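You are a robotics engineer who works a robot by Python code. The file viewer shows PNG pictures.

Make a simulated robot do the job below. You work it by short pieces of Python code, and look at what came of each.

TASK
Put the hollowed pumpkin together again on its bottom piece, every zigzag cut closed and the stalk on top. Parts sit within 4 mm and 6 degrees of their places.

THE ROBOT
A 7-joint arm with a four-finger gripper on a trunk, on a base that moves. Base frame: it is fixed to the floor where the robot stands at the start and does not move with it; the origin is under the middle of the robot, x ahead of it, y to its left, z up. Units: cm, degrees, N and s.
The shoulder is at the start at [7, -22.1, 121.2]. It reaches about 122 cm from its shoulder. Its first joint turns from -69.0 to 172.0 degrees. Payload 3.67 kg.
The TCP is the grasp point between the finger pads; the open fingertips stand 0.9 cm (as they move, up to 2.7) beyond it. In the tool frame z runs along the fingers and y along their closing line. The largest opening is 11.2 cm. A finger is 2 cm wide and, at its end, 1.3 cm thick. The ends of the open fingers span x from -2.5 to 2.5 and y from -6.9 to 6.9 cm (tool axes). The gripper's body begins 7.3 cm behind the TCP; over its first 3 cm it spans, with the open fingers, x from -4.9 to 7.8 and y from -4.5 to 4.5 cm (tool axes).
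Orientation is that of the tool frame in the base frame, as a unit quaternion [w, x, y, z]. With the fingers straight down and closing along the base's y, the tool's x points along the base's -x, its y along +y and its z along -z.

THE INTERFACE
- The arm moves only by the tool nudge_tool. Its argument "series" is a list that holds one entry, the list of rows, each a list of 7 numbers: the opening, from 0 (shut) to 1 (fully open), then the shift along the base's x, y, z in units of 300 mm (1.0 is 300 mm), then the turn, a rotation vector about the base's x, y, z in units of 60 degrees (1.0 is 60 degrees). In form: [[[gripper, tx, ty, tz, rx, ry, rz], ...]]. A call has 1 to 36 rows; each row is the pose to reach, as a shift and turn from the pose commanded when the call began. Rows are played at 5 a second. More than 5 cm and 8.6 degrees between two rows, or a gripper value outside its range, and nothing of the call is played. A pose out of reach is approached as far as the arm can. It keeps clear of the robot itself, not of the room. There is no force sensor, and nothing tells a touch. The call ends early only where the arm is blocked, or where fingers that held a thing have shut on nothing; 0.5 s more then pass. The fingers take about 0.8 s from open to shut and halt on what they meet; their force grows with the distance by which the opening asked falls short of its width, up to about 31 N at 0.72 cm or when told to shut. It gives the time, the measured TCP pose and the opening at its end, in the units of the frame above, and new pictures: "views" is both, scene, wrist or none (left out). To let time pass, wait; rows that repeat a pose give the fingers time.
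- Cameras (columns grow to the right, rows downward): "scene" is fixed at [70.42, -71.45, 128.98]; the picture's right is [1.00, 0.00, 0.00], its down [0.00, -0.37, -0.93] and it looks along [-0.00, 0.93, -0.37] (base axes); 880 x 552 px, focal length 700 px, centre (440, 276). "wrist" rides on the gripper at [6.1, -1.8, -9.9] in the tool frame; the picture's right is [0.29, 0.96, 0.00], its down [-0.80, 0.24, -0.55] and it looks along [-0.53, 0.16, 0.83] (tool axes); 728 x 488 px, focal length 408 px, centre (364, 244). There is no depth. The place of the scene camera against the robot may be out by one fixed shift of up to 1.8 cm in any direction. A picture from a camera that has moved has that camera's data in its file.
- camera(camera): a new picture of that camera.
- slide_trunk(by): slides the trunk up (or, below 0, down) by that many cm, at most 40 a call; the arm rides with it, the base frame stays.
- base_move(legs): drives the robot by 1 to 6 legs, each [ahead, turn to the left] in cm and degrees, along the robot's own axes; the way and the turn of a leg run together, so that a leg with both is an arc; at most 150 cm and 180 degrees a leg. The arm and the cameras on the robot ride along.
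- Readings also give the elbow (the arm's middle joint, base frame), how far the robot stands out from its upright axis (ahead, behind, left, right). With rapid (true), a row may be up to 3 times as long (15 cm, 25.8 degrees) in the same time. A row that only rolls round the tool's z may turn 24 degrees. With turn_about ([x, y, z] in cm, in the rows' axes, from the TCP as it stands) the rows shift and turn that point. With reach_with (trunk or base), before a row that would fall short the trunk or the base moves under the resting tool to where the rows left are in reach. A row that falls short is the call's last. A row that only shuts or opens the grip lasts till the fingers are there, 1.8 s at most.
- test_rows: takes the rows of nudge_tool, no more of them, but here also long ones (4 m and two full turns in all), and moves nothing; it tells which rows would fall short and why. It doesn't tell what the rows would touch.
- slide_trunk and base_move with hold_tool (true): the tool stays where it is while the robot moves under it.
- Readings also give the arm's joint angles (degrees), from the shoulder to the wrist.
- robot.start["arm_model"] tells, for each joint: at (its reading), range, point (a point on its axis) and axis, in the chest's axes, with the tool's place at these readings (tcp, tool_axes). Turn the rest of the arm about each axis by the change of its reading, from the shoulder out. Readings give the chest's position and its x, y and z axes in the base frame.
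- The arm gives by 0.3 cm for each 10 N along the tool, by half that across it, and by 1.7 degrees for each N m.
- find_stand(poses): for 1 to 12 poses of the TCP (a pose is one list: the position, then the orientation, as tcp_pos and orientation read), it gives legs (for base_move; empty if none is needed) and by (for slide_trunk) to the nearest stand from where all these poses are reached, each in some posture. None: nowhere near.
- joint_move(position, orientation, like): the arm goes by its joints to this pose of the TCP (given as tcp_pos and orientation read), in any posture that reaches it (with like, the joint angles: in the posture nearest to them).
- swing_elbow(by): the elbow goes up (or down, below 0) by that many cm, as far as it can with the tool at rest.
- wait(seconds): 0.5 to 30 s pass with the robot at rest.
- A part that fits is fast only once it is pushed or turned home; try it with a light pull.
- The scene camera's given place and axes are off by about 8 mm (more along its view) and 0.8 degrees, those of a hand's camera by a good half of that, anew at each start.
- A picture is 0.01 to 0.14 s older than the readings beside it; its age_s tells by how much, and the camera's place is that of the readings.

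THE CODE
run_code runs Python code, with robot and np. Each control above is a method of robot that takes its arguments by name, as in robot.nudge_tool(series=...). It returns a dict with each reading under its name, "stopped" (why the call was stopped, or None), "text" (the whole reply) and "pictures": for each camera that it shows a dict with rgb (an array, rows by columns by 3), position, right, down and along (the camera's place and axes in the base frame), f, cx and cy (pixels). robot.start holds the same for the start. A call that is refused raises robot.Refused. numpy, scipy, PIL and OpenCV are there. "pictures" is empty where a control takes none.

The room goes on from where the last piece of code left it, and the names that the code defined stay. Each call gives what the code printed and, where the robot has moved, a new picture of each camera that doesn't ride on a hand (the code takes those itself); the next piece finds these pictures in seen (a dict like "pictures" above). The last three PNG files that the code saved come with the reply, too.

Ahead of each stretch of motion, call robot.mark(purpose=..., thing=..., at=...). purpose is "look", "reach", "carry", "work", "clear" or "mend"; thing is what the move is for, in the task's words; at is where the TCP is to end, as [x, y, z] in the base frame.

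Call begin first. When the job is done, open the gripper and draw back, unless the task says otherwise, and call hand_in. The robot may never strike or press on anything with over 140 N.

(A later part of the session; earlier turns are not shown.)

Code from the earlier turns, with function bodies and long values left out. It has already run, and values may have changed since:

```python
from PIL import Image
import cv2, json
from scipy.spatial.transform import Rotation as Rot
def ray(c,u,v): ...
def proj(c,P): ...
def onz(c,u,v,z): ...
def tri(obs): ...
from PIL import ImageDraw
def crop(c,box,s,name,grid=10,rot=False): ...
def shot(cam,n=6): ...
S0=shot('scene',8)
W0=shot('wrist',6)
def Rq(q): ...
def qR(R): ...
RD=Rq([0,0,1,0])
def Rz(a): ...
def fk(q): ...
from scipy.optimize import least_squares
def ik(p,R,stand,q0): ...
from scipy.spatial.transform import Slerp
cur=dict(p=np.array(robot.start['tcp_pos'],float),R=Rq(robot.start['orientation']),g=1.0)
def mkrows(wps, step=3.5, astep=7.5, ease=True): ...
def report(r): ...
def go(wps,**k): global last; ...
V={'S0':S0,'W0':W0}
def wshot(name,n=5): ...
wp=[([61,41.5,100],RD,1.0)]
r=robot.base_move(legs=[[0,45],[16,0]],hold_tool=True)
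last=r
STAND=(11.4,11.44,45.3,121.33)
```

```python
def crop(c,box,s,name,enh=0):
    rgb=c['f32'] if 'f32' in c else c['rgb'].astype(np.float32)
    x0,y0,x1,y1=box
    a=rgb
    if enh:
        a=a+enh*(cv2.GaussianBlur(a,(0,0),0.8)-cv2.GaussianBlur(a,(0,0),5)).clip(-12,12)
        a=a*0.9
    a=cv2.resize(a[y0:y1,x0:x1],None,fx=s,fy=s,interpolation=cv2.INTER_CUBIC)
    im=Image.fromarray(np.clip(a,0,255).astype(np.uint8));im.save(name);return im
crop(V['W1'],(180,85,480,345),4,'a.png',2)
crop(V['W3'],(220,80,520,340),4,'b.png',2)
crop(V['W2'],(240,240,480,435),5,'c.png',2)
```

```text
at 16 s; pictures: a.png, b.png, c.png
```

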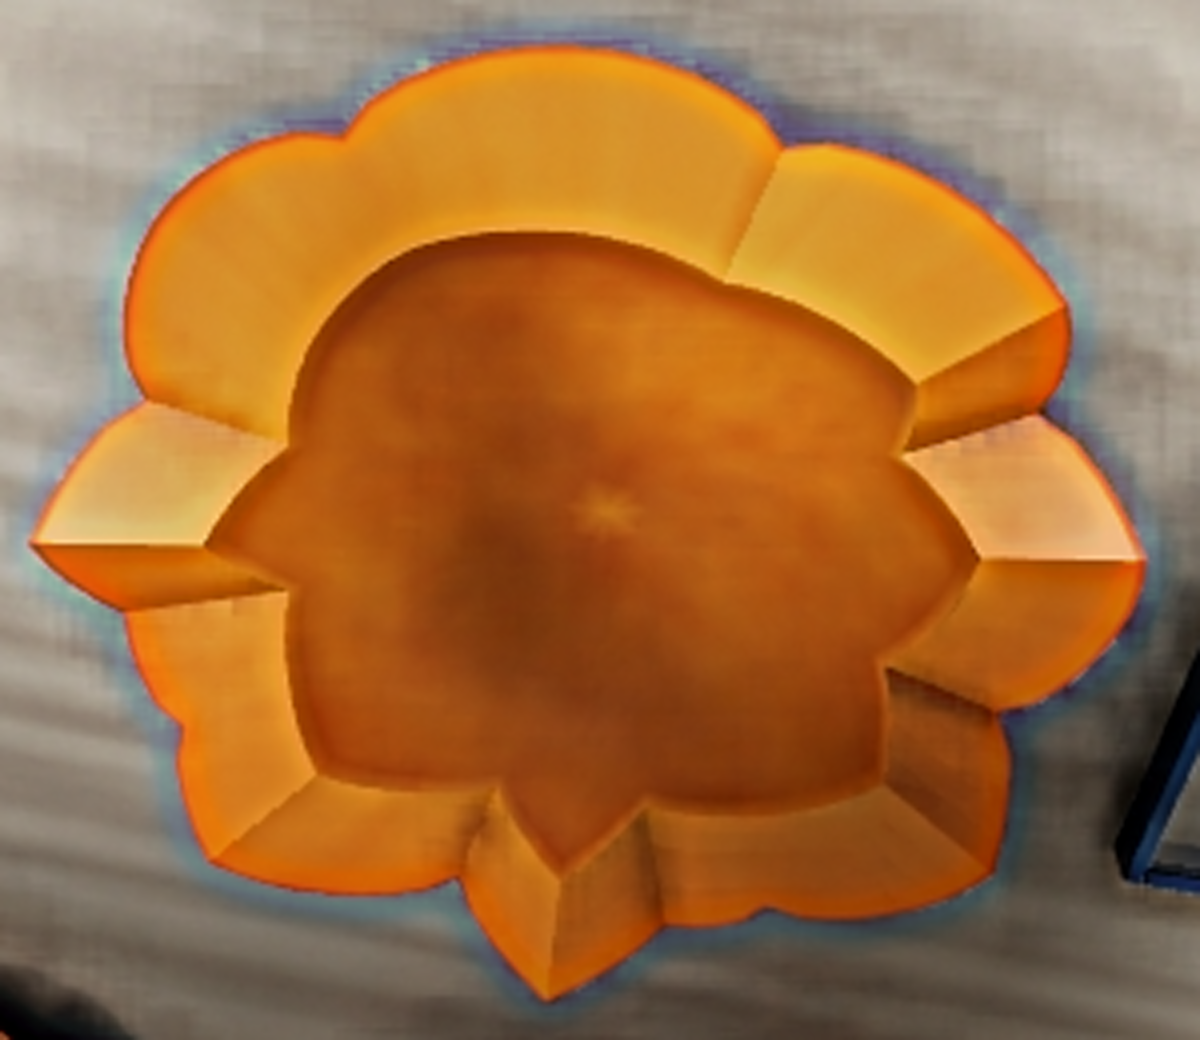

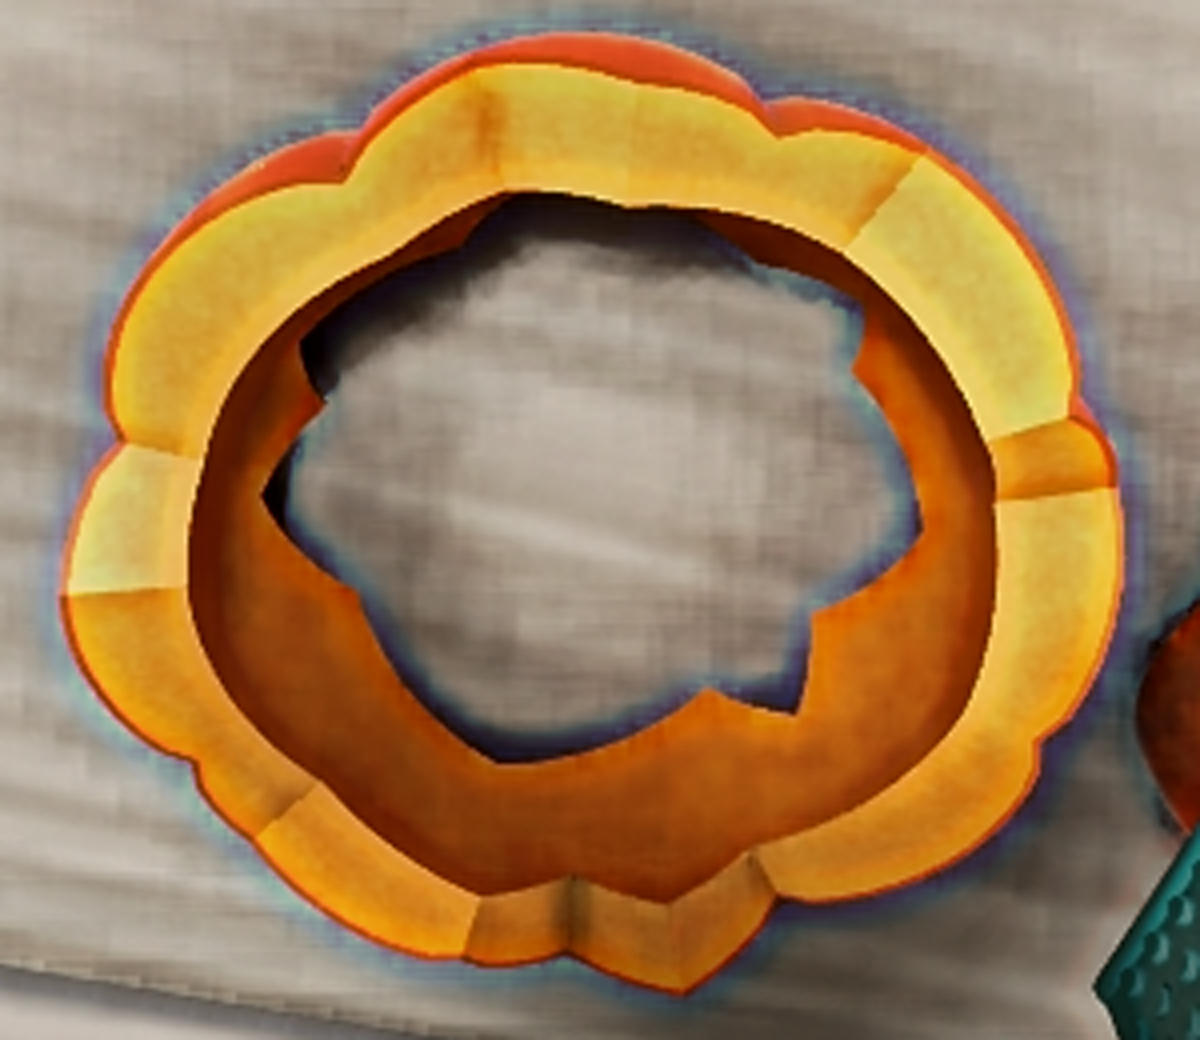

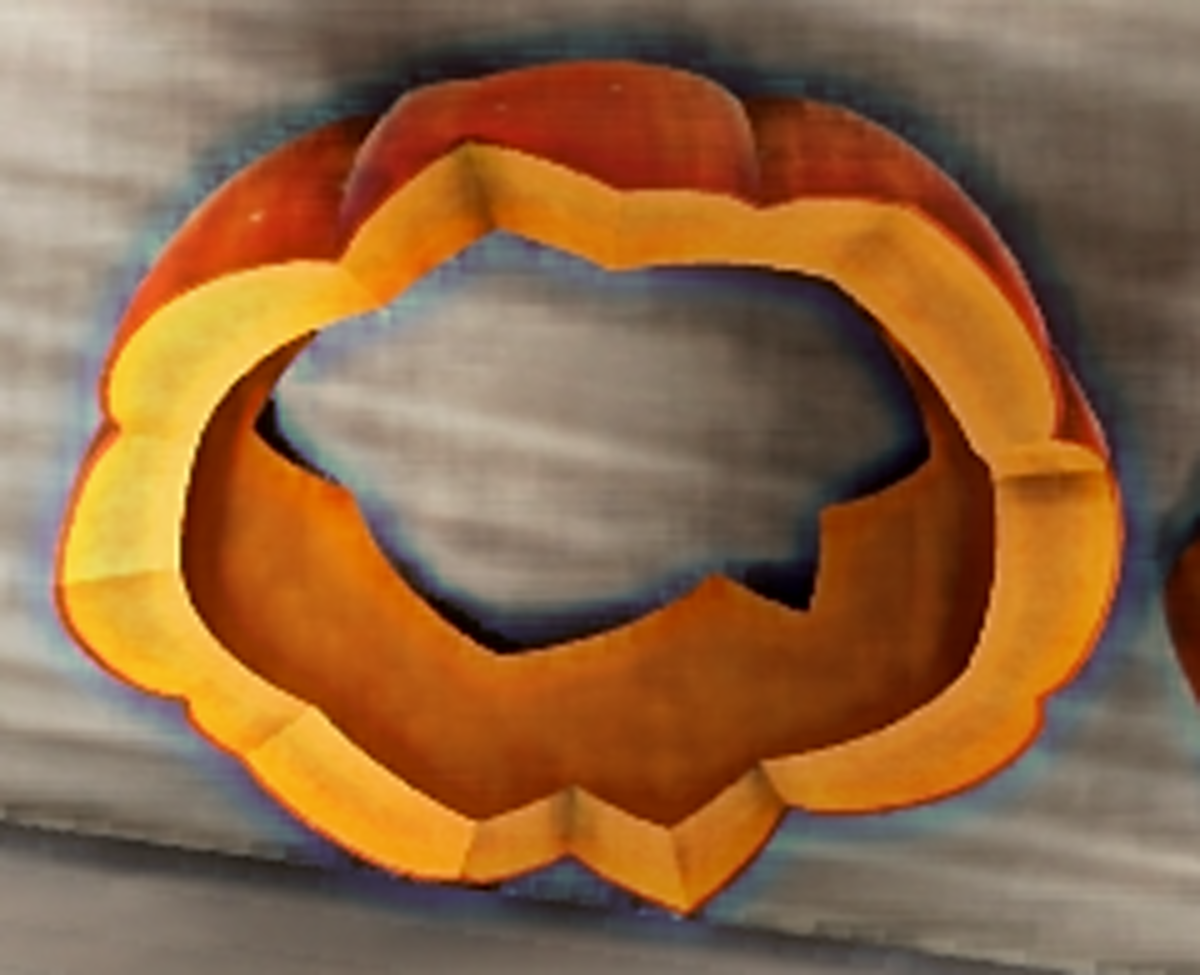

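```python
OBS=[]  # (view, piece, name, u, v)
def add(view,piece,org,s,txt):
    global OBS
    for t in txt.split(';'):
        t=t.split()
        if not t: continue
        OBS=[o for o in OBS if o[:3]!=(view,piece,t[0])]
        OBS.append((view,piece,t[0],org[0]+float(t[1])/s,org[1]+float(t[2])/s))
add('W1','B',(180,85),4,'bo0 32 543;bi0 207 546;bo1 126 610;bi1 288 590;bo2 213 861;bi2 318 774;bo3 461 880;bi3 499 787;bo4 549 1000;bi4 560 876;bo5 664 925;bi5 646 800;bo6 992 872;bi6 884 783;bo7 1001 712;bi7 884 665;bo8 1144 560;bi8 980 559;bo9 1040 414;bi9 900 456;bo10 1066 305;bi10 918 384;bo11 781 150;bi11 725 282;bo13 147 401;bi13 289 446')
add('W2','B',(0,0),2,'bo1 374 67;bi1 477 52;bo2 431 241;bi2 497 181;bo3 586 287;bi3 611 215;bo4 642 353;bi4 648 267;bo5 712 321;bi5 701 229;bo6 918 254;bi6 853 186;bo7 928 147;bi7 854 113')
add('S0','B',(365,205),11,'bo0 668 592;bo1 787 650;bo2 1062 520;bo4 1100 397;bo6 790 262;bi6 730 340;bi7 635 405;bo8 418 260;bi8 470 338;bi9 415 418;bo10 213 308;bi10 313 373;bo13 540 650;bi5 880 472')
add('W0','B',(280,210),4,'bo0 674 301;bi0 756 298;bo1 679 323;bi1 765 316;bo2 707 460;bi2 770 411;bo3 811 463;bi3 846 412;bo4 866 529')
add('W3','R1',(220,80),4,'co0 122 441;ci0 201 460;co1 64 596;ci1 188 587;co2 255 838;ci2 320 783;co3 464 962;ci3 481 897;co4 570 953;ci4 574 875;co5 685 994;ci5 668 903;co6 778 899;ci6 752 850;co8 1116 487;ci8 997 502;co9 1072 417;ci9 988 442;co10 922 154;ci10 845 249;co11 636 82;ci11 628 206;co12 478 67;ci12 503 192;co13 345 182;ci13 390 255;bi8 300 346;bi9 325 402;bi10 262 494;bi11 358 595;bi12 497 764;bi13 708 689;bi0 798 715;bi1 814 613;bi2 922 538;bi3 855 369;bi4 863 308;bi7 465 246')
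add('W2','R1',(240,240),5,'co1 60 584;ci1 180 569;co2 243 757;ci2 313 708;co3 461 882;ci3 475 821;co4 569 857;ci4 574 787;co5 686 913;ci5 670 828;co6 787 808;ci6 759 762;co8 1108 468;ci8 995 480;co9 1056 440;co10 912 207;ci10 830 277;co11 620 190;ci11 613 268;co12 468 142;ci12 497 229;co13 340 263;ci13 385 305;bi10 253 428;bi11 353 495;bi12 500 657;bi13 716 574;bi0 810 611;bi1 822 511;bi2 930 458')
add('S0','R1',(465,185),9,'co0 728 603;co1 858 548;co13 441 508;co12 350 535;co11 290 440;ci11 385 452;co9 400 340;ci9 447 368;ci8 503 395;ci6 885 418;co5 1005 366;ci5 942 397;ci4 985 462')
add('W1','R1',(0,0),2,'co12 659 773;ci12 668 796;co10 808 792;bi10 589 835;bi11 618 849;bi12 674 902;bi13 748 874;bi0 780 889;bi1 785 855')
def camfix(name,dw,ds,dv):
    c=V[name]
    M=np.array([c['right'],c['down'],c['along']]).T
    U,_,Vt=np.linalg.svd(M);M=U@Vt;p=np.array(c['position'],float)
    if name[0]=='S':
        p=p+ds[:3];M=Rot.from_rotvec(np.radians(ds[3:])).as_matrix()@M
    else:
        T=c['tR'].as_matrix();p=p+T@dw[:3];M=Rot.from_rotvec(T@np.radians(dw[3:])).as_matrix()@M
        D=Rot.from_rotvec(np.radians(dv[3:])).as_matrix();p=c['tp']+D@(p-c['tp'])+dv[:3];M=D@M
    return dict(position=p,right=M[:,0],down=M[:,1],along=M[:,2],f=c['f'],cx=c['cx'],cy=c['cy'])
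from collections import defaultdict
def freeba():
    g=defaultdict(list)
    for o in OBS: g[o[1:3]].append(o)
    keys=[k for k in g if len(g[k])>1];views=sorted({o[0] for o in OBS})
    P0=np.array([tri([(V[o[0]],o[3],o[4]) for o in g[k]])[0] for k in keys])
    idx={v:[(i,o[3],o[4]) for i,k in enumerate(keys) for o in g[k] if o[0]==v] for v in views}
    nv=len(views)
    def f(x):
        P=x[12+6*nv:].reshape(-1,3);r=[x[:3]/.3,x[3:6]/.3,x[6:9]/1.,x[9:12]/.6]
        for j,v in enumerate(views):
            dv=x[12+6*j:18+6*j];r+=[dv[:3]/.06,dv[3:]/.12]
            a=np.array(idx[v]);r.append(((proj(camfix(v,x[:6],x[6:12],dv),P[a[:,0].astype(int)])-a[:,1:])/.5).ravel())
        return np.concatenate(r)
    r=least_squares(f,np.r_[np.zeros(12+6*nv),P0.ravel()],loss='soft_l1',f_scale=2)
    print('rms',np.sqrt(np.mean(r.fun**2))*.5,r.x[:12]);print(r.x[12:12+6*nv].reshape(-1,6))
    return dict(zip(keys,r.x[12+6*nv:].reshape(-1,3)))
PT=freeba()
for pc,cut in [('B','b'),('R1','c')]:
    A=np.zeros((3,3));b=np.zeros(3)
    for k in range(14):
        if (pc,f'{cut}o{k}') in PT and (pc,f'{cut}i{k}') in PT:
            o=PT[pc,f'{cut}o{k}'];d=o-PT[pc,f'{cut}i{k}'];d/=np.linalg.norm(d);M=np.eye(3)-np.outer(d,d);A+=M;b+=M@o
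    C=np.linalg.solve(A,b);print(pc,'centre',C)
    for k in sorted([k for k in PT if k[0]==pc],key=lambda k:(k[1][:2],int(k[1][2:]))):
        d=PT[k]-C;print(k,PT[k],'phi %.1f rho %.2f z %.2f el %.1f'%(np.degrees(np.arctan2(d[1],d[0])),np.hypot(*d[:2]),d[2],np.degrees(np.arctan2(d[2],np.hypot(*d[:2])))))
```

```text
rms 0.35487908059658263 [-0.03  0.06  0.    0.14  0.01  0.03 -0.25 -0.69 -0.09 -0.12 -0.69 -0.64]
[[-0.    0.    0.    0.    0.   -0.  ]
 [-0.   -0.02 -0.01 -0.02  0.01 -0.07]
 [ 0.04 -0.03  0.03 -0.03 -0.04 -0.12]
 [-0.    0.11  0.01  0.07  0.04  0.12]
 [-0.03 -0.03 -0.03 -0.03 -0.01  0.07]]
B centre [67.9  41.45 88.24]
('B', 'bi0') [68.75 35.84 89.62] phi -81.5 rho 5.68 z 1.38 el 13.7
('B', 'bi1') [69.88 36.92 88.6 ] phi -66.4 rho 4.94 z 0.36 el 4.2
('B', 'bi2') [72.46 38.02 89.63] phi -37.0 rho 5.71 z 1.40 el 13.7
('B', 'bi3') [72.78 40.89 88.53] phi -6.6 rho 4.90 z 0.29 el 3.4
('B', 'bi4') [73.53 42.21 89.53] phi 7.6 rho 5.68 z 1.29 el 12.8
('B', 'bi5') [72.43 43.35 88.45] phi 22.7 rho 4.91 z 0.21 el 2.4
('B', 'bi6') [69.96 46.67 89.67] phi 68.5 rho 5.61 z 1.43 el 14.3
('B', 'bi7') [68.47 46.24 88.64] phi 83.2 rho 4.82 z 0.40 el 4.8
('B', 'bi8') [65.74 46.67 89.56] phi 112.5 rho 5.65 z 1.32 el 13.2
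('B', 'bi9') [64.9  45.2  88.68] phi 128.7 rho 4.81 z 0.44 el 5.3
('B', 'bi10') [63.37 44.84 89.59] phi 143.3 rho 5.66 z 1.35 el 13.5
('B', 'bo0') [69.15 33.52 90.04] phi -81.1 rho 8.03 z 1.80 el 12.6
('B', 'bo1') [70.9  34.59 88.72] phi -66.5 rho 7.49 z 0.48 el 3.7
('B', 'bo2') [74.32 36.7  90.12] phi -36.5 rho 7.98 z 1.89 el 13.3
('B', 'bo3') [74.88 40.67 88.7 ] phi -6.4 rho 7.02 z 0.47 el 3.8
('B', 'bo4') [75.77 42.62 90.1 ] phi 8.4 rho 7.95 z 1.86 el 13.1
('B', 'bo5') [74.81 44.35 88.75] phi 22.7 rho 7.49 z 0.51 el 3.9
('B', 'bo6') [70.96 48.84 90.07] phi 67.5 rho 8.00 z 1.83 el 12.9
('B', 'bo7') [68.64 48.29 88.89] phi 83.8 rho 6.88 z 0.65 el 5.4
('B', 'bo8') [64.76 48.69 90.19] phi 113.5 rho 7.89 z 1.96 el 13.9
('B', 'bo10') [61.55 46.14 90.18] phi 143.6 rho 7.89 z 1.94 el 13.8
('B', 'bo13') [67.18 34.55 88.72] phi -96.0 rho 6.94 z 0.48 el 4.0
R1 centre [89.97 48.87 87.8 ]
('R1', 'bi0') [93.04 53.93 86.3 ] phi 58.7 rho 5.92 z -1.50 el -14.2
('R1', 'bi1') [91.26 53.63 85.56] phi 74.8 rho 4.93 z -2.24 el -24.5
('R1', 'bi2') [88.92 54.67 86.17] phi 100.3 rho 5.89 z -1.63 el -15.4
('R1', 'bi10') [91.25 43.45 86.44] phi -76.7 rho 5.57 z -1.36 el -13.7
('R1', 'bi11') [93.36 45.46 85.49] phi -45.1 rho 4.82 z -2.31 el -25.7
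('R1', 'bi12') [95.7  48.87 86.41] phi -0.0 rho 5.73 z -1.39 el -13.6
('R1', 'bi13') [93.47 52.34 85.51] phi 44.7 rho 4.93 z -2.29 el -24.9
('R1', 'ci1') [91.43 42.79 89.53] phi -76.5 rho 6.25 z 1.72 el 15.4
('R1', 'ci2') [95.47 45.6  88.46] phi -30.7 rho 6.40 z 0.66 el 5.9
('R1', 'ci3') [96.47 48.82 89.34] phi -0.5 rho 6.50 z 1.54 el 13.3
('R1', 'ci4') [96.28 50.51 88.43] phi 14.5 rho 6.52 z 0.63 el 5.5
('R1', 'ci5') [95.64 52.07 89.36] phi 29.4 rho 6.51 z 1.56 el 13.5
('R1', 'ci6') [94.77 53.45 88.39] phi 43.6 rho 6.64 z 0.58 el 5.0
('R1', 'ci8') [86.88 54.61 88.54] phi 118.3 rho 6.52 z 0.74 el 6.5
('R1', 'ci9') [85.61 53.68 89.4 ] phi 132.2 rho 6.48 z 1.59 el 13.8
('R1', 'ci10') [83.75 50.76 88.54] phi 163.1 rho 6.50 z 0.74 el 6.5
('R1', 'ci11') [83.74 47.48 89.5 ] phi -167.4 rho 6.38 z 1.70 el 14.9
('R1', 'ci12') [84.38 45.89 88.46] phi -151.9 rho 6.33 z 0.66 el 6.0
('R1', 'ci13') [85.39 44.59 89.39] phi -136.9 rho 6.27 z 1.59 el 14.2
('R1', 'co0') [89.71 41.33 88.63] phi -91.9 rho 7.55 z 0.83 el 6.3
('R1', 'co1') [91.96 41.05 89.81] phi -75.7 rho 8.08 z 2.01 el 14.0
('R1', 'co2') [96.94 44.72 88.59] phi -30.8 rho 8.12 z 0.78 el 5.5
('R1', 'co3') [97.79 48.89 89.65] phi 0.2 rho 7.83 z 1.85 el 13.3
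('R1', 'co4') [97.93 50.92 88.68] phi 14.4 rho 8.22 z 0.88 el 6.1
('R1', 'co5') [97.17 52.87 89.89] phi 29.0 rho 8.23 z 2.09 el 14.2
('R1', 'co6') [95.66 54.28 88.52] phi 43.5 rho 7.85 z 0.71 el 5.2
('R1', 'co8') [86.03 56.17 88.68] phi 118.3 rho 8.29 z 0.87 el 6.0
('R1', 'co9') [84.75 54.5  89.77] phi 132.8 rho 7.67 z 1.96 el 14.4
('R1', 'co10') [82.13 51.3  88.67] phi 162.8 rho 8.20 z 0.87 el 6.0
('R1', 'co11') [82.05 47.05 89.94] phi -167.0 rho 8.12 z 2.14 el 14.8
('R1', 'co12') [82.8  45.1  88.66] phi -152.3 rho 8.10 z 0.86 el 6.1
('R1', 'co13') [84.46 43.79 89.76] phi -137.3 rho 7.50 z 1.96 el 14.6
at 16 s; pictures: none, as the robot has not moved
```

```python
crop(V['W3'],(0,65,200,330),4,'a.png',1)
crop(V['W3'],(480,195,700,460),4,'b.png',1)
crop(V['S3'],(455,60,565,200),7,'c.png',0)
c=V['W3']
for sy in(-1,1):
    for x in(2.5,.5,-.5,-2.5):
        uv=proj(c,c['tp']+c['tR'].apply([x,sy*5.6,.9]));print(sy,x,uv,(uv-([0,65] if sy<0 else [480,195]))*4)
for n in ['W0','W1','W2','W3']:
    c=V[n];Ti=c['tR'].inv();print(Ti.apply(c['position']-c['tp']),np.round(Ti.apply(c['along'])*1000),np.round(Ti.apply(c['right'])*1000))
```

```text
-1 2.5 [178.31  76.88] [713.23  47.53]
-1 0.5 [174.95 149.23] [699.8 336.9]
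-1 -0.5 [173.5  180.59] [693.98 462.36]
-1 -2.5 [170.94 235.66] [683.76 682.65]
1 2.5 [565.5  192.02] [341.99 -11.94]
1 0.5 [531.5  245.43] [206.01 201.73]
1 -0.5 [516.47 269.05] [145.89 296.19]
1 -2.5 [489.65 311.2 ] [ 38.58 464.81]
[  6.03  -1.89 -10.09] [-532.  159.  832.] [289. 957.   1.]
[  6.06  -1.86 -10.04] [-529.  159.  834.] [289. 957.   1.]
[  6.09  -2.   -10.16] [-529.  157.  834.] [289. 957.   3.]
[  5.98  -1.69 -10.09] [-530.  158.  833.] [288. 958.   2.]
at 16 s; pictures: a.png, b.png, c.png
```

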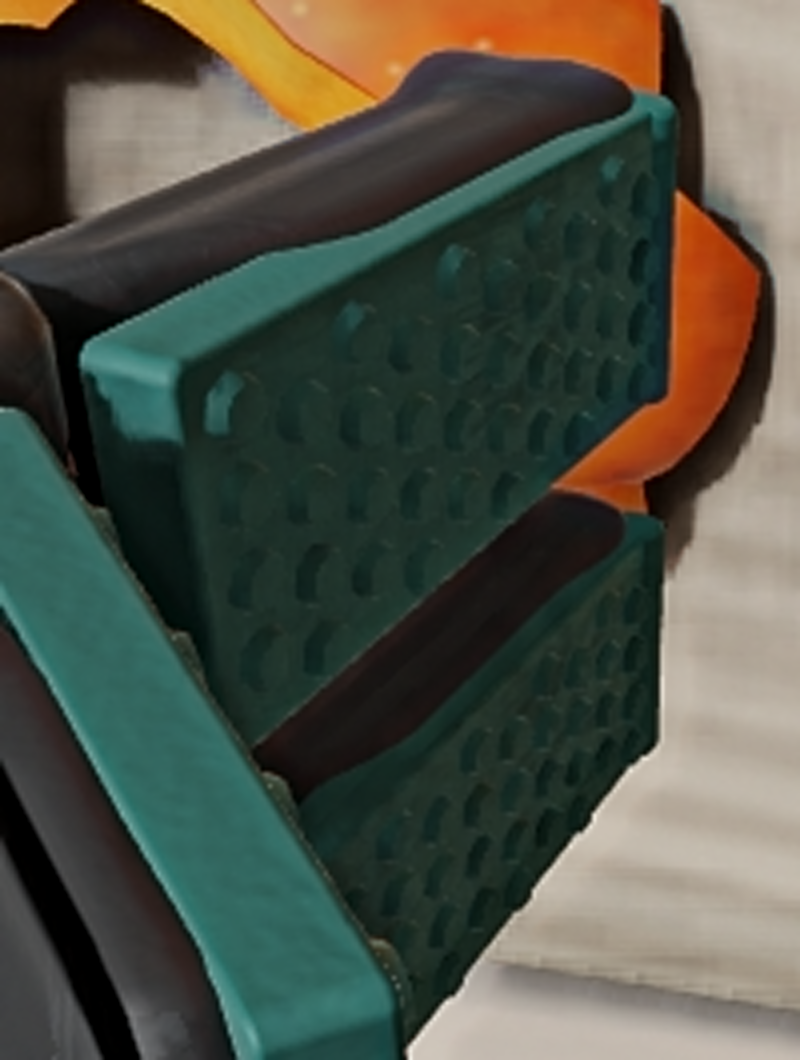

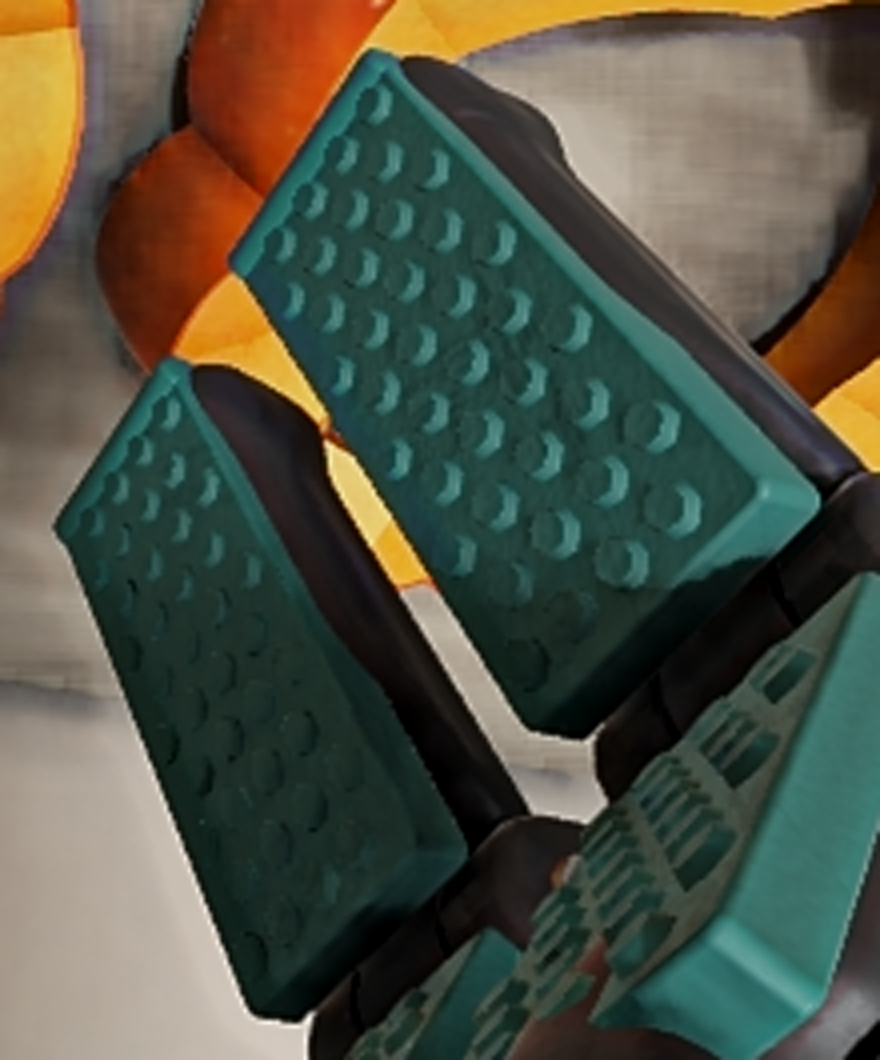

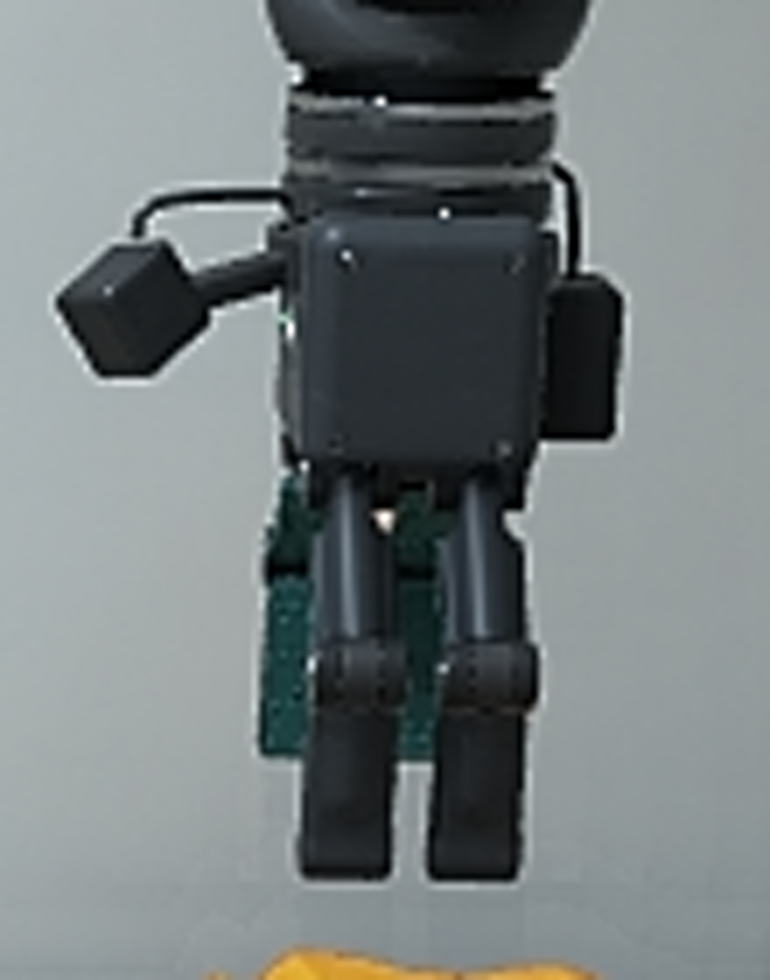

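```python
def Mof(c):
    M=np.array([c['right'],c['down'],c['along']]).T;U,_,Vt=np.linalg.svd(M);return U@Vt
WN=['W0','W1','W1b','W2','W3']
MC=Rot.concatenate([V[n]['tR'].inv()*Rot.from_matrix(Mof(V[n])) for n in WN]).mean()
PC=np.mean([V[n]['tR'].inv().apply(V[n]['position']-V[n]['tp']) for n in WN],0);print(PC)
PADS=[((1,-1,0),(672/4,65+100/4)),((2,-1,0),(667/4,65+400/4)),((-2,-1,0),(660/4,65+520/4)),((-1,-1,0),(657/4,65+748/4)),
((1,1,0),(480+372/4,195+48/4)),((2,1,0),(480+228/4,195+266/4)),((-2,1,0),(480+163/4,195+358/4)),((-1,1,0),(480+54/4,195+530/4)),
((1,-1,1),(180/4,65+362/4)),((1,1,1),(480+765/4,195+483/4)),((2,1,1),(480+527/4,195+725/4)),((-1,1,1),(480+252/4,195+1015/4))]
def mkcam(p,M,c): return dict(position=p,right=M[:,0],down=M[:,1],along=M[:,2],f=c['f'],cx=c['cx'],cy=c['cy'])
def rv(a): return Rot.from_rotvec(np.radians(a))
def padres(dw,q):
    c=mkcam(PC+dw[:3],(rv(dw[3:])*MC).as_matrix(),W0)
    P=np.array([[np.sign(a)*(q[0] if abs(a)==1 else q[1]),b*(q[2] if k==0 else q[4]),q[3] if k==0 else q[5]] for (a,b,k),_ in PADS])
    return np.r_[((proj(c,P)-np.array([u for _,u in PADS]))/1.0).ravel(),(q-[2.5,.5,5.6,.87,5.7,-3.5])/[.08,.08,.06,.06,.3,2]]
r=least_squares(lambda x:np.r_[padres(x[:6],x[6:]),x[:3]/.4,x[3:6]/.35],np.r_[np.zeros(6),2.5,.5,5.6,.9,5.7,-3.5]);print(r.x,r.fun)
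```

```text
[  6.04  -1.88 -10.11]
[ 0.12  0.16  0.59  0.04 -0.01  0.13  2.49  0.49  5.62  0.86  5.78 -3.52] [ 0.77  0.63 -0.41 -0.68  0.29  0.81 -0.8  -0.59 -0.59  0.45 -0.12 -0.18  0.63  0.33  0.03 -0.44 -0.03  0.06  1.08 -1.09 -0.51  1.16 -0.66 -0.56
 -0.07 -0.06  0.36 -0.22  0.25 -0.01  0.3   0.41  1.48  0.11 -0.02  0.38]
at 16 s; pictures: none, as the robot has not moved
```

```python
K={'b':[-5,-4,-2,0,1,2,5,6,8,9,10,12,15,18],'c':[9,10,13,15,16,17,18,21,23,0,2,4,5,6]}
PK={'b':0,'c':1}  # parity of peaks
X={'dw':r.x[:6].copy(),'pad':r.x[6:].copy(),'ds':np.array([-.25,-.7,-.6,-.12,-.69,-.64])}
# cut params: [inner pk, inner val, outer pk, outer val, groove pk, groove val] x (rho,z)
X['cut_b']=np.array([5.68,4.1,4.9,3.1,7.95,4.65,7.49,3.25,7.4,4.55,6.95,3.25])
X['cut_c']=np.array([6.45,7.1,6.5,6.2,8.15,7.55,8.2,6.35,7.65,7.4,7.7,6.3])
X['st_B']=np.array([67.8,41.6,84.85,0,0,-6.5]);X['st_R1']=np.array([89.9,49,81.8,0,0,133.8])
def stR(s): return rv([s[3],s[4],0])*Rz(s[5])
def mpt(name,X):
    cut,io,i=name[0],name[1],int(name[2:]);k=K[cut][i];val=int(i%2!=PK[cut])
    j=(0 if io=='i' else (4 if k%3==0 else 2))+val
    rho,z=X['cut_'+cut][2*j:2*j+2];a=np.radians(15*k)
    return [rho*np.cos(a),rho*np.sin(a),z]
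def tool0(n):
    c=V[n]
    if 'T0' not in c:
        R2=Rot.from_matrix(Mof(c))*MC.inv();R=Rot.concatenate([c['tR'],R2]).mean()
        c['T0']=((c['tp']+c['position']-R.apply(PC))/2,R)
    return c['T0']
def toolpose(n,X):
    if n[0]=='S': n='W'+n[1:]
    p,R=tool0(n);d=X.get('v_'+n,np.zeros(6));return p+d[:3],rv(d[3:])*R
def cam(n,X_=None):
    X_=X_ or X;c=V[n]
    if n[0]=='S': return mkcam(c['position']+X_['ds'][:3],rv(X_['ds'][3:]).as_matrix()@Mof(c),c)
    p,R=toolpose(n,X_);return mkcam(p+R.apply(PC+X_['dw'][:3]),(R*rv(X_['dw'][3:])*MC).as_matrix(),c)
HELD={} # state -> (p,R) reference tool pose in which the state's world pose is given
def stpose(st,n,X):
    s=X['st_'+st];p,R=s[:3],stR(s)
    if st in HELD:
        tp,tR=toolpose(n,X);p0,R0=HELD[st];D=tR*R0.inv();return tp+D.apply(p-p0),D*R
    return p,R
PRI={'st_B':(np.zeros(6),np.array([1e3,1e3,1e3,.3,.3,1e3]))}
from scipy.sparse import lil_matrix
def ba(verbose=True,thr=1.6,only=None):
    g=defaultdict(list)
    for o in OBS:
        if o[2][0] in K and 'st_'+o[1] in X: g[o[:2]].append(o)
    blocks=[(['dw','pad'],lambda X:np.r_[padres(X['dw'],X['pad']),X['dw']/[.4,.4,.4,.35,.35,.35]]),(['ds'],lambda X:X['ds']/[1,1,1,.6,.6,.6]),(['cut_b'],lambda X:(X['cut_b'][3:4]-3.1)/.01)]
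    for cut in K:
        c0=X['cut_'+cut].copy();blocks.append((['cut_'+cut],lambda X,cut=cut,c0=c0:(X['cut_'+cut]-c0)/1.0))
    for k,(m,s) in PRI.items(): blocks.append(([k],lambda X,k=k,m=m,s=s:(X[k]-m)/s))
    blocks+=EXTRA
    vs=set();ob={}
    for (n,st),os in g.items():
        dep=['st_'+st]+list({'cut_'+o[2][0] for o in os})+['ds' if n[0]=='S' else 'dw']
        if n[0]=='W' or st in HELD: dep.append('v_W'+n[1:]);vs.add('v_W'+n[1:])
        uv=np.array([o[3:] for o in os])
        def f(X,n=n,st=st,os=os,uv=uv):
            p,R=stpose(st,n,X);return ((proj(cam(n,X),p+R.apply([mpt(o[2],X) for o in os]))-uv)/(.5 if n[0]=='S' else .7)).ravel()
        blocks.append((dep,f));ob[n,st]=(f,os)
    for v in vs:
        X.setdefault(v,np.zeros(6));blocks.append(([v],lambda X,v=v:X[v]/[.05,.05,.05,.1,.1,.1]))
    keys=sorted({k for d,_ in blocks for k in d});off=dict(zip(keys,np.r_[0,np.cumsum([len(X[k]) for k in keys])]));N=sum(len(X[k]) for k in keys)
    for it in range(15):
        H=np.eye(N)*1e-4;gr=np.zeros(N)
        for dep,f in blocks:
            r0=f(X);J=[];ix=[]
            for k in dep:
                for i in range(len(X[k])):
                    X[k][i]+=1e-4;J.append((f(X)-r0)/1e-4);X[k][i]-=1e-4;ix.append(off[k]+i)
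            J=np.array(J);w=1/np.sqrt(1+(r0/2.5)**2);H[np.ix_(ix,ix)]+=(J*w)@J.T;gr[ix]+=J@(w*r0)
        d=-np.linalg.solve(H,gr)
        for k in keys: X[k]=X[k]+d[off[k]:off[k]+len(X[k])]
        if abs(d).max()<3e-3: break
    sd=np.sqrt(np.diag(np.linalg.inv(H)))
    if verbose:
        for k in keys:
            if not k.startswith('v_') and (only is None or any(s in k for s in only)): print(k,X[k],'sd',sd[off[k]:off[k]+len(X[k])] if not k.startswith('cut') else '')
        for (n,st),(f,os) in ob.items():
            if only is not None and st not in only: continue
            e=f(X).reshape(-1,2)*(.5 if n[0]=='S' else .7);print(n,st,'rms %.2f'%np.sqrt((e**2).mean()),[(o[2],np.round(x,1)) for o,x in zip(os,e) if np.linalg.norm(x)>thr])
EXTRA=[]
ba()
def overlay(n,items,box,s,name,enh=0,lab=True):
    im=crop(V[n],box,s,name,enh);d=ImageDraw.Draw(im)
    for st,cuts in items:
        p,R=stpose(st,n,X) if isinstance(st,str) else st
        for ci in cuts.split():
            for i in range(len(K[ci[0]])):
                u,v=(proj(cam(n),p+R.apply(mpt(ci+str(i),X)))-box[:2])*s
                col='blue' if ci[1]=='i' else 'lime'
                d.ellipse([u-2,v-2,u+2,v+2],fill=col)
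                if lab: d.text((u+4,v-4),ci+str(i),fill=col)
    im.save(name)
overlay('W3',[('R1','bi ci co')],(220,80,520,340),4,'a.png')
overlay('S0',[('R1','bo ci co'),('B','bo bi')],(365,205,600,290),6,'b.png')
```

```text
cut_b [5.67 4.1  4.88 3.1  7.95 4.65 7.44 3.3  7.4  4.55 6.93 3.3 ] sd 
cut_c [6.37 7.09 6.42 6.13 8.13 7.55 8.15 6.29 7.58 7.42 7.63 6.25] sd 
ds [-0.57 -0.29 -0.72 -0.13 -0.9  -0.66] sd [0.41 0.41 0.47 0.21 0.18 0.18]
dw [ 0.13  0.19  0.59  0.13 -0.04  0.18] sd [0.06 0.03 0.12 0.12 0.13 0.08]
pad [ 2.49  0.5   5.62  0.86  5.77 -3.52] sd [0.03 0.02 0.05 0.06 0.06 0.08]
st_B [67.8  41.54 84.92  0.24  0.2  -6.62] sd [0.08 0.05 0.14 0.18 0.19 0.12]
st_R1 [ 89.8   49.03  81.88   0.15   0.01 133.37] sd [0.11 0.07 0.16 0.17 0.18 0.11]
W1 B rms 0.41 []
W2 B rms 0.72 [('bo6', array([ 0.9, -2.1]))]
S0 B rms 0.77 [('bo2', array([-3.8,  0.2]))]
W0 B rms 0.47 []
W3 R1 rms 0.52 [('bi2', array([ 0.3, -1.7]))]
W2 R1 rms 0.37 []
S0 R1 rms 0.52 [('co11', array([1.8, 0.1]))]
W1 R1 rms 0.57 []
at 16 s; pictures: a.png, b.png
```

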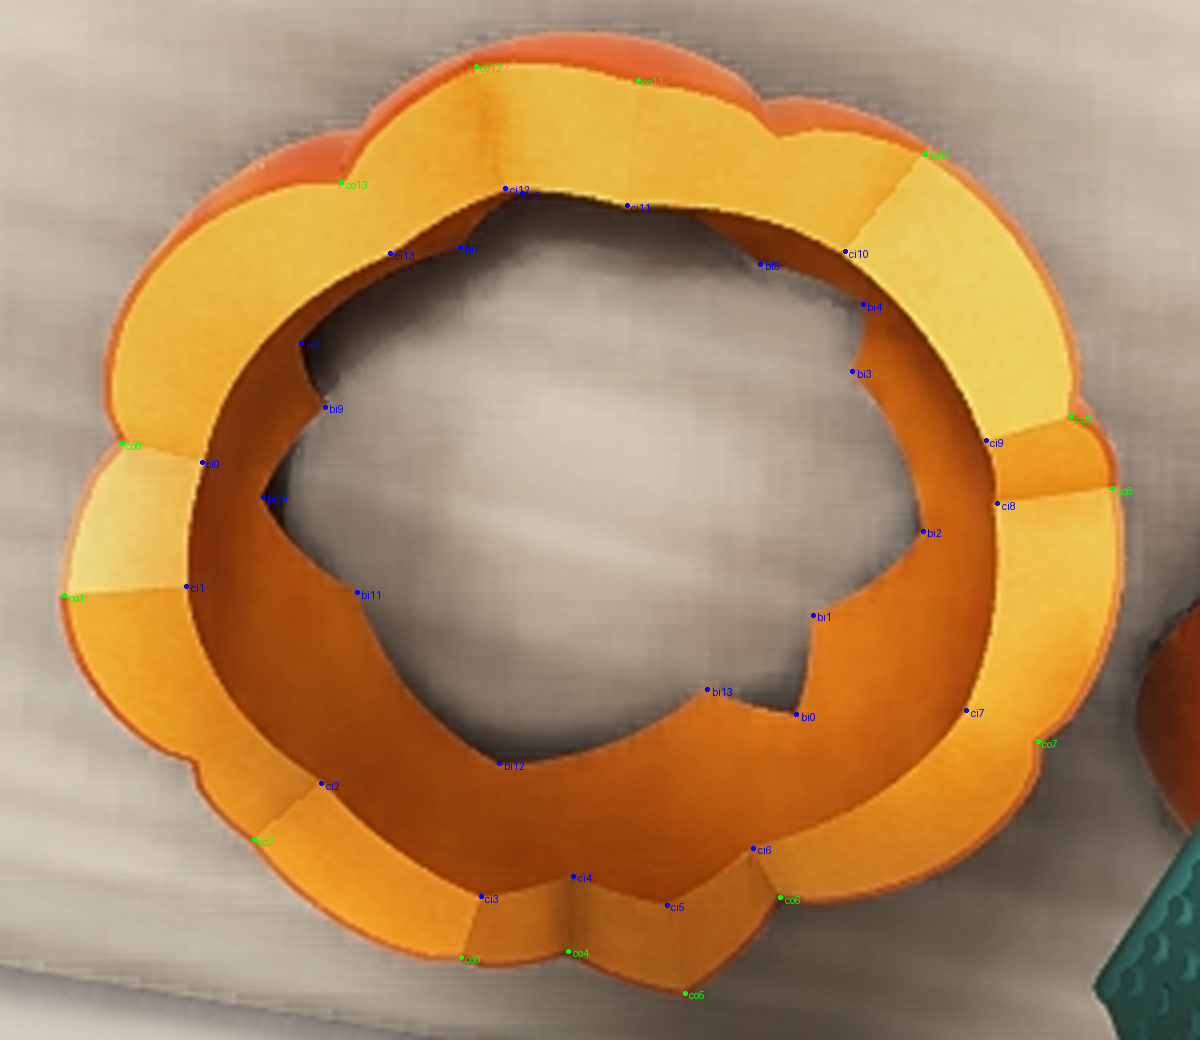

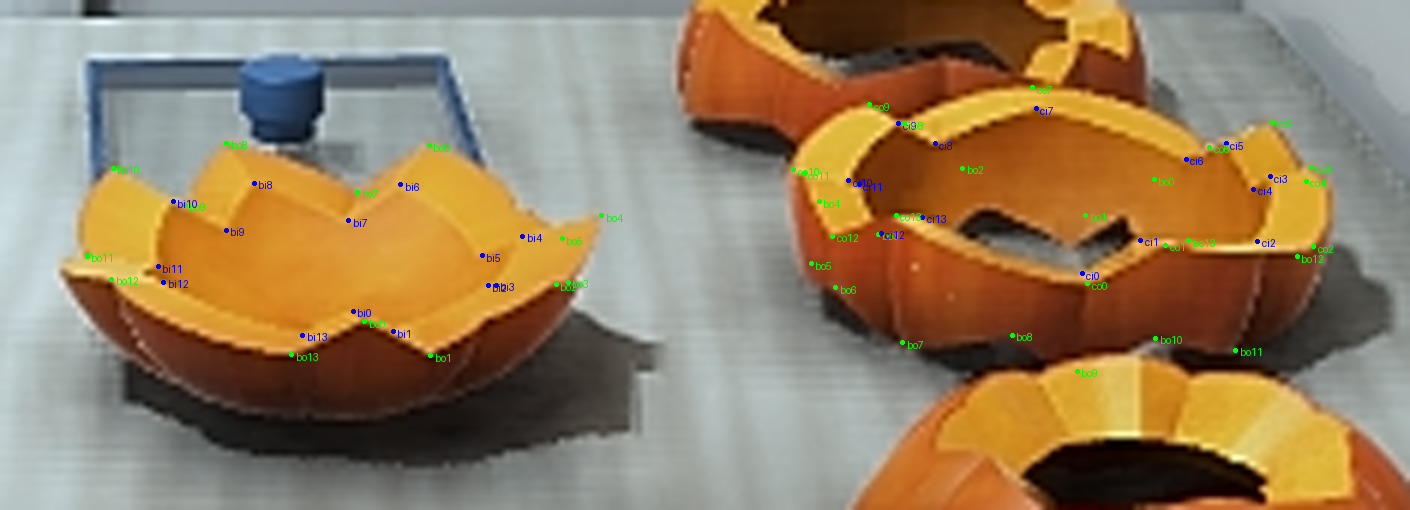

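```python
OBS=[o for o in OBS if o[:3]!=('S0','B','bo2')]
def Rx(a): return Rot.from_euler('x',a,degrees=True)
def grasp(st,k,rho,z,tilt,flip=False):
    s=X['st_'+st] if isinstance(st,str) else st
    R=stR(s)*Rz(15*k-90)
    return s[:3]+R.apply([0,rho,z]),R*Rx(-tilt)*(Rz(180) if flip else Rz(0))*RD
gp,gR=grasp('R1',6,7.08,7.02,12)
pp,pR=grasp('B',6,7.08,7.02,12)
q0=np.array(last['joint angles'])
print(gp,ik(gp,gR,STAND,q0-[0,0,0,0,0,0,130]));print(pp,ik(pp,pR,STAND,q0))
pre=gp-gR.apply([0,0,6.0])
wp=[(pre,gR,0.42)]
print(robot.test_rows(series=[mkrows(wp)])['text'])
robot.mark(purpose='reach',thing='lowest pumpkin ring',at=[float(x) for x in gp])
go(wp);c=wshot('W4');V['S4']=shot('scene',4)
overlay('W4',[('R1','bi ci co')],(0,0,728,488),2,'W4.png',1)
```

```text
[84.65 44.15 88.88] (array([127.49,  32.99,  20.95, 108.51, -79.84, -33.62, -31.63]), np.float64(0.0012250337985297637))
[68.64 48.55 91.96] (array([126.97,  18.27,  28.66, 108.32, -52.93, -51.94, 103.42]), np.float64(0.00038837668894647263))
every row is in reach
t 21.0 stopped None tcp [83.78, 43.43, 94.78] cmd [83.75 43.28 94.75] dR [0.09 0.27 0.35] w 4.59 q [127.0, 44.8, 34.1, 111.2, -84.8, -49.3, -32.5]
at 21 s; pictures: scene, W4.png
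```

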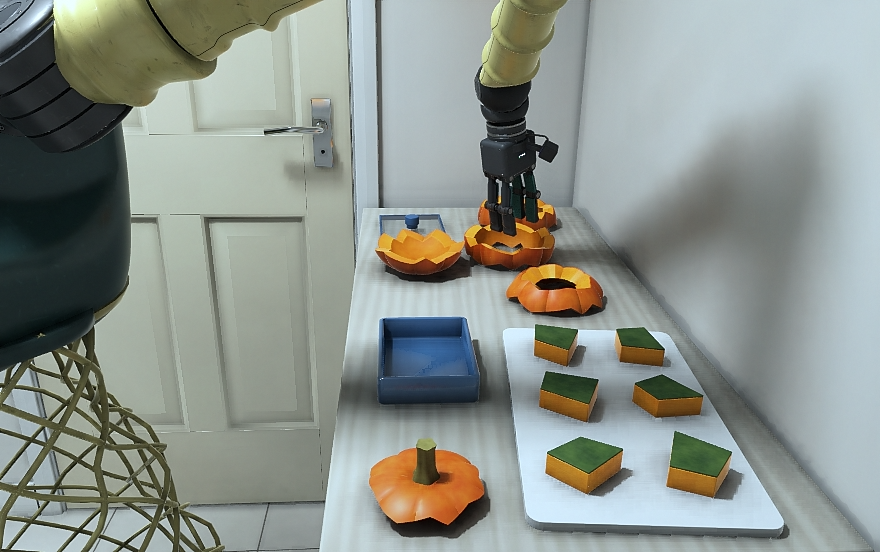

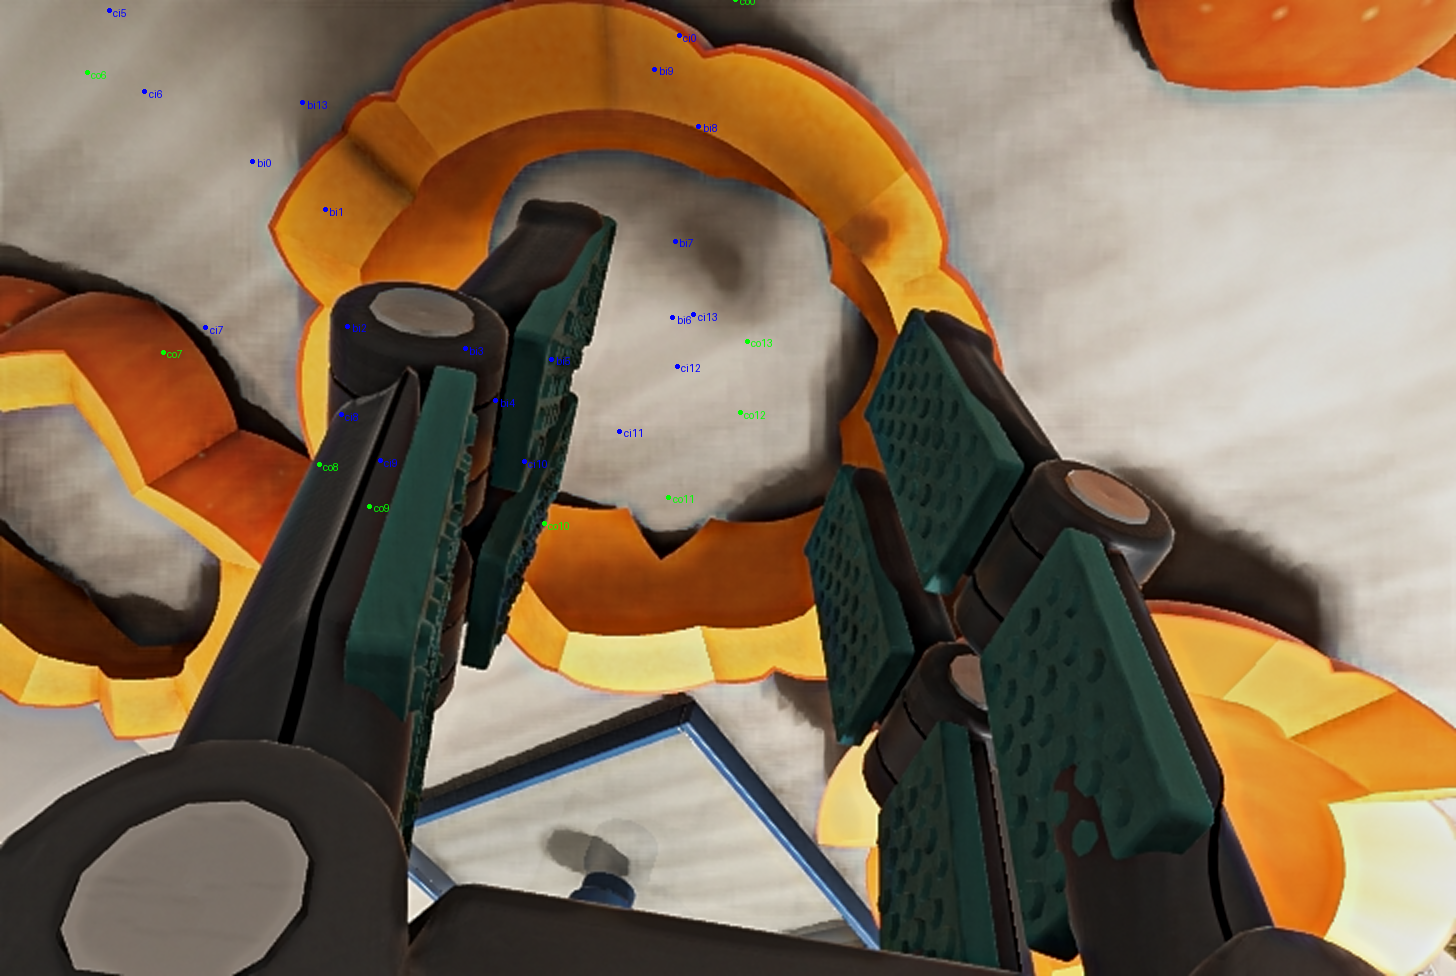

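```python
X['st_R1b']=X['st_R1']+[-6,-2,0,0,0,0]
add('W4','R1b',(0,0),2,'co5 270 227;co4 345 133;ci4 413 199;co3 395 98;ci3 441 158;ci2 610 110;co1 908 170;co0 942 265;bi3 630 508;bi4 661 558;bi5 710 518;ci10 698 627;co10 713 682;ci9 568 632;co9 557 671;bi9 832 283;bi7 840 422')
ba(only=['R1b','dw'])
overlay('W4',[('R1b','bi ci co'),('B','bo bi')],(0,0,728,488),2,'W4.png',1)
overlay('S4',[('R1b','bo ci co'),('B','bo bi')],(365,185,615,325),6,'b.png')
d=np.abs(V['S4']['f32']-V['S3']['f32']).max(2);Image.fromarray(np.clip(d*4,0,255).astype(np.uint8)).save('c.png')
```

```text
dw [ 0.13  0.19  0.59  0.13 -0.03  0.18] sd [0.06 0.03 0.12 0.12 0.13 0.08]
st_R1b [ 83.68  47.61  81.8   -0.26   0.28 134.93] sd [0.08 0.09 0.15 0.32 0.22 0.16]
W4 R1b rms 0.51 []
at 21 s; pictures: W4.png, b.png, c.png
```

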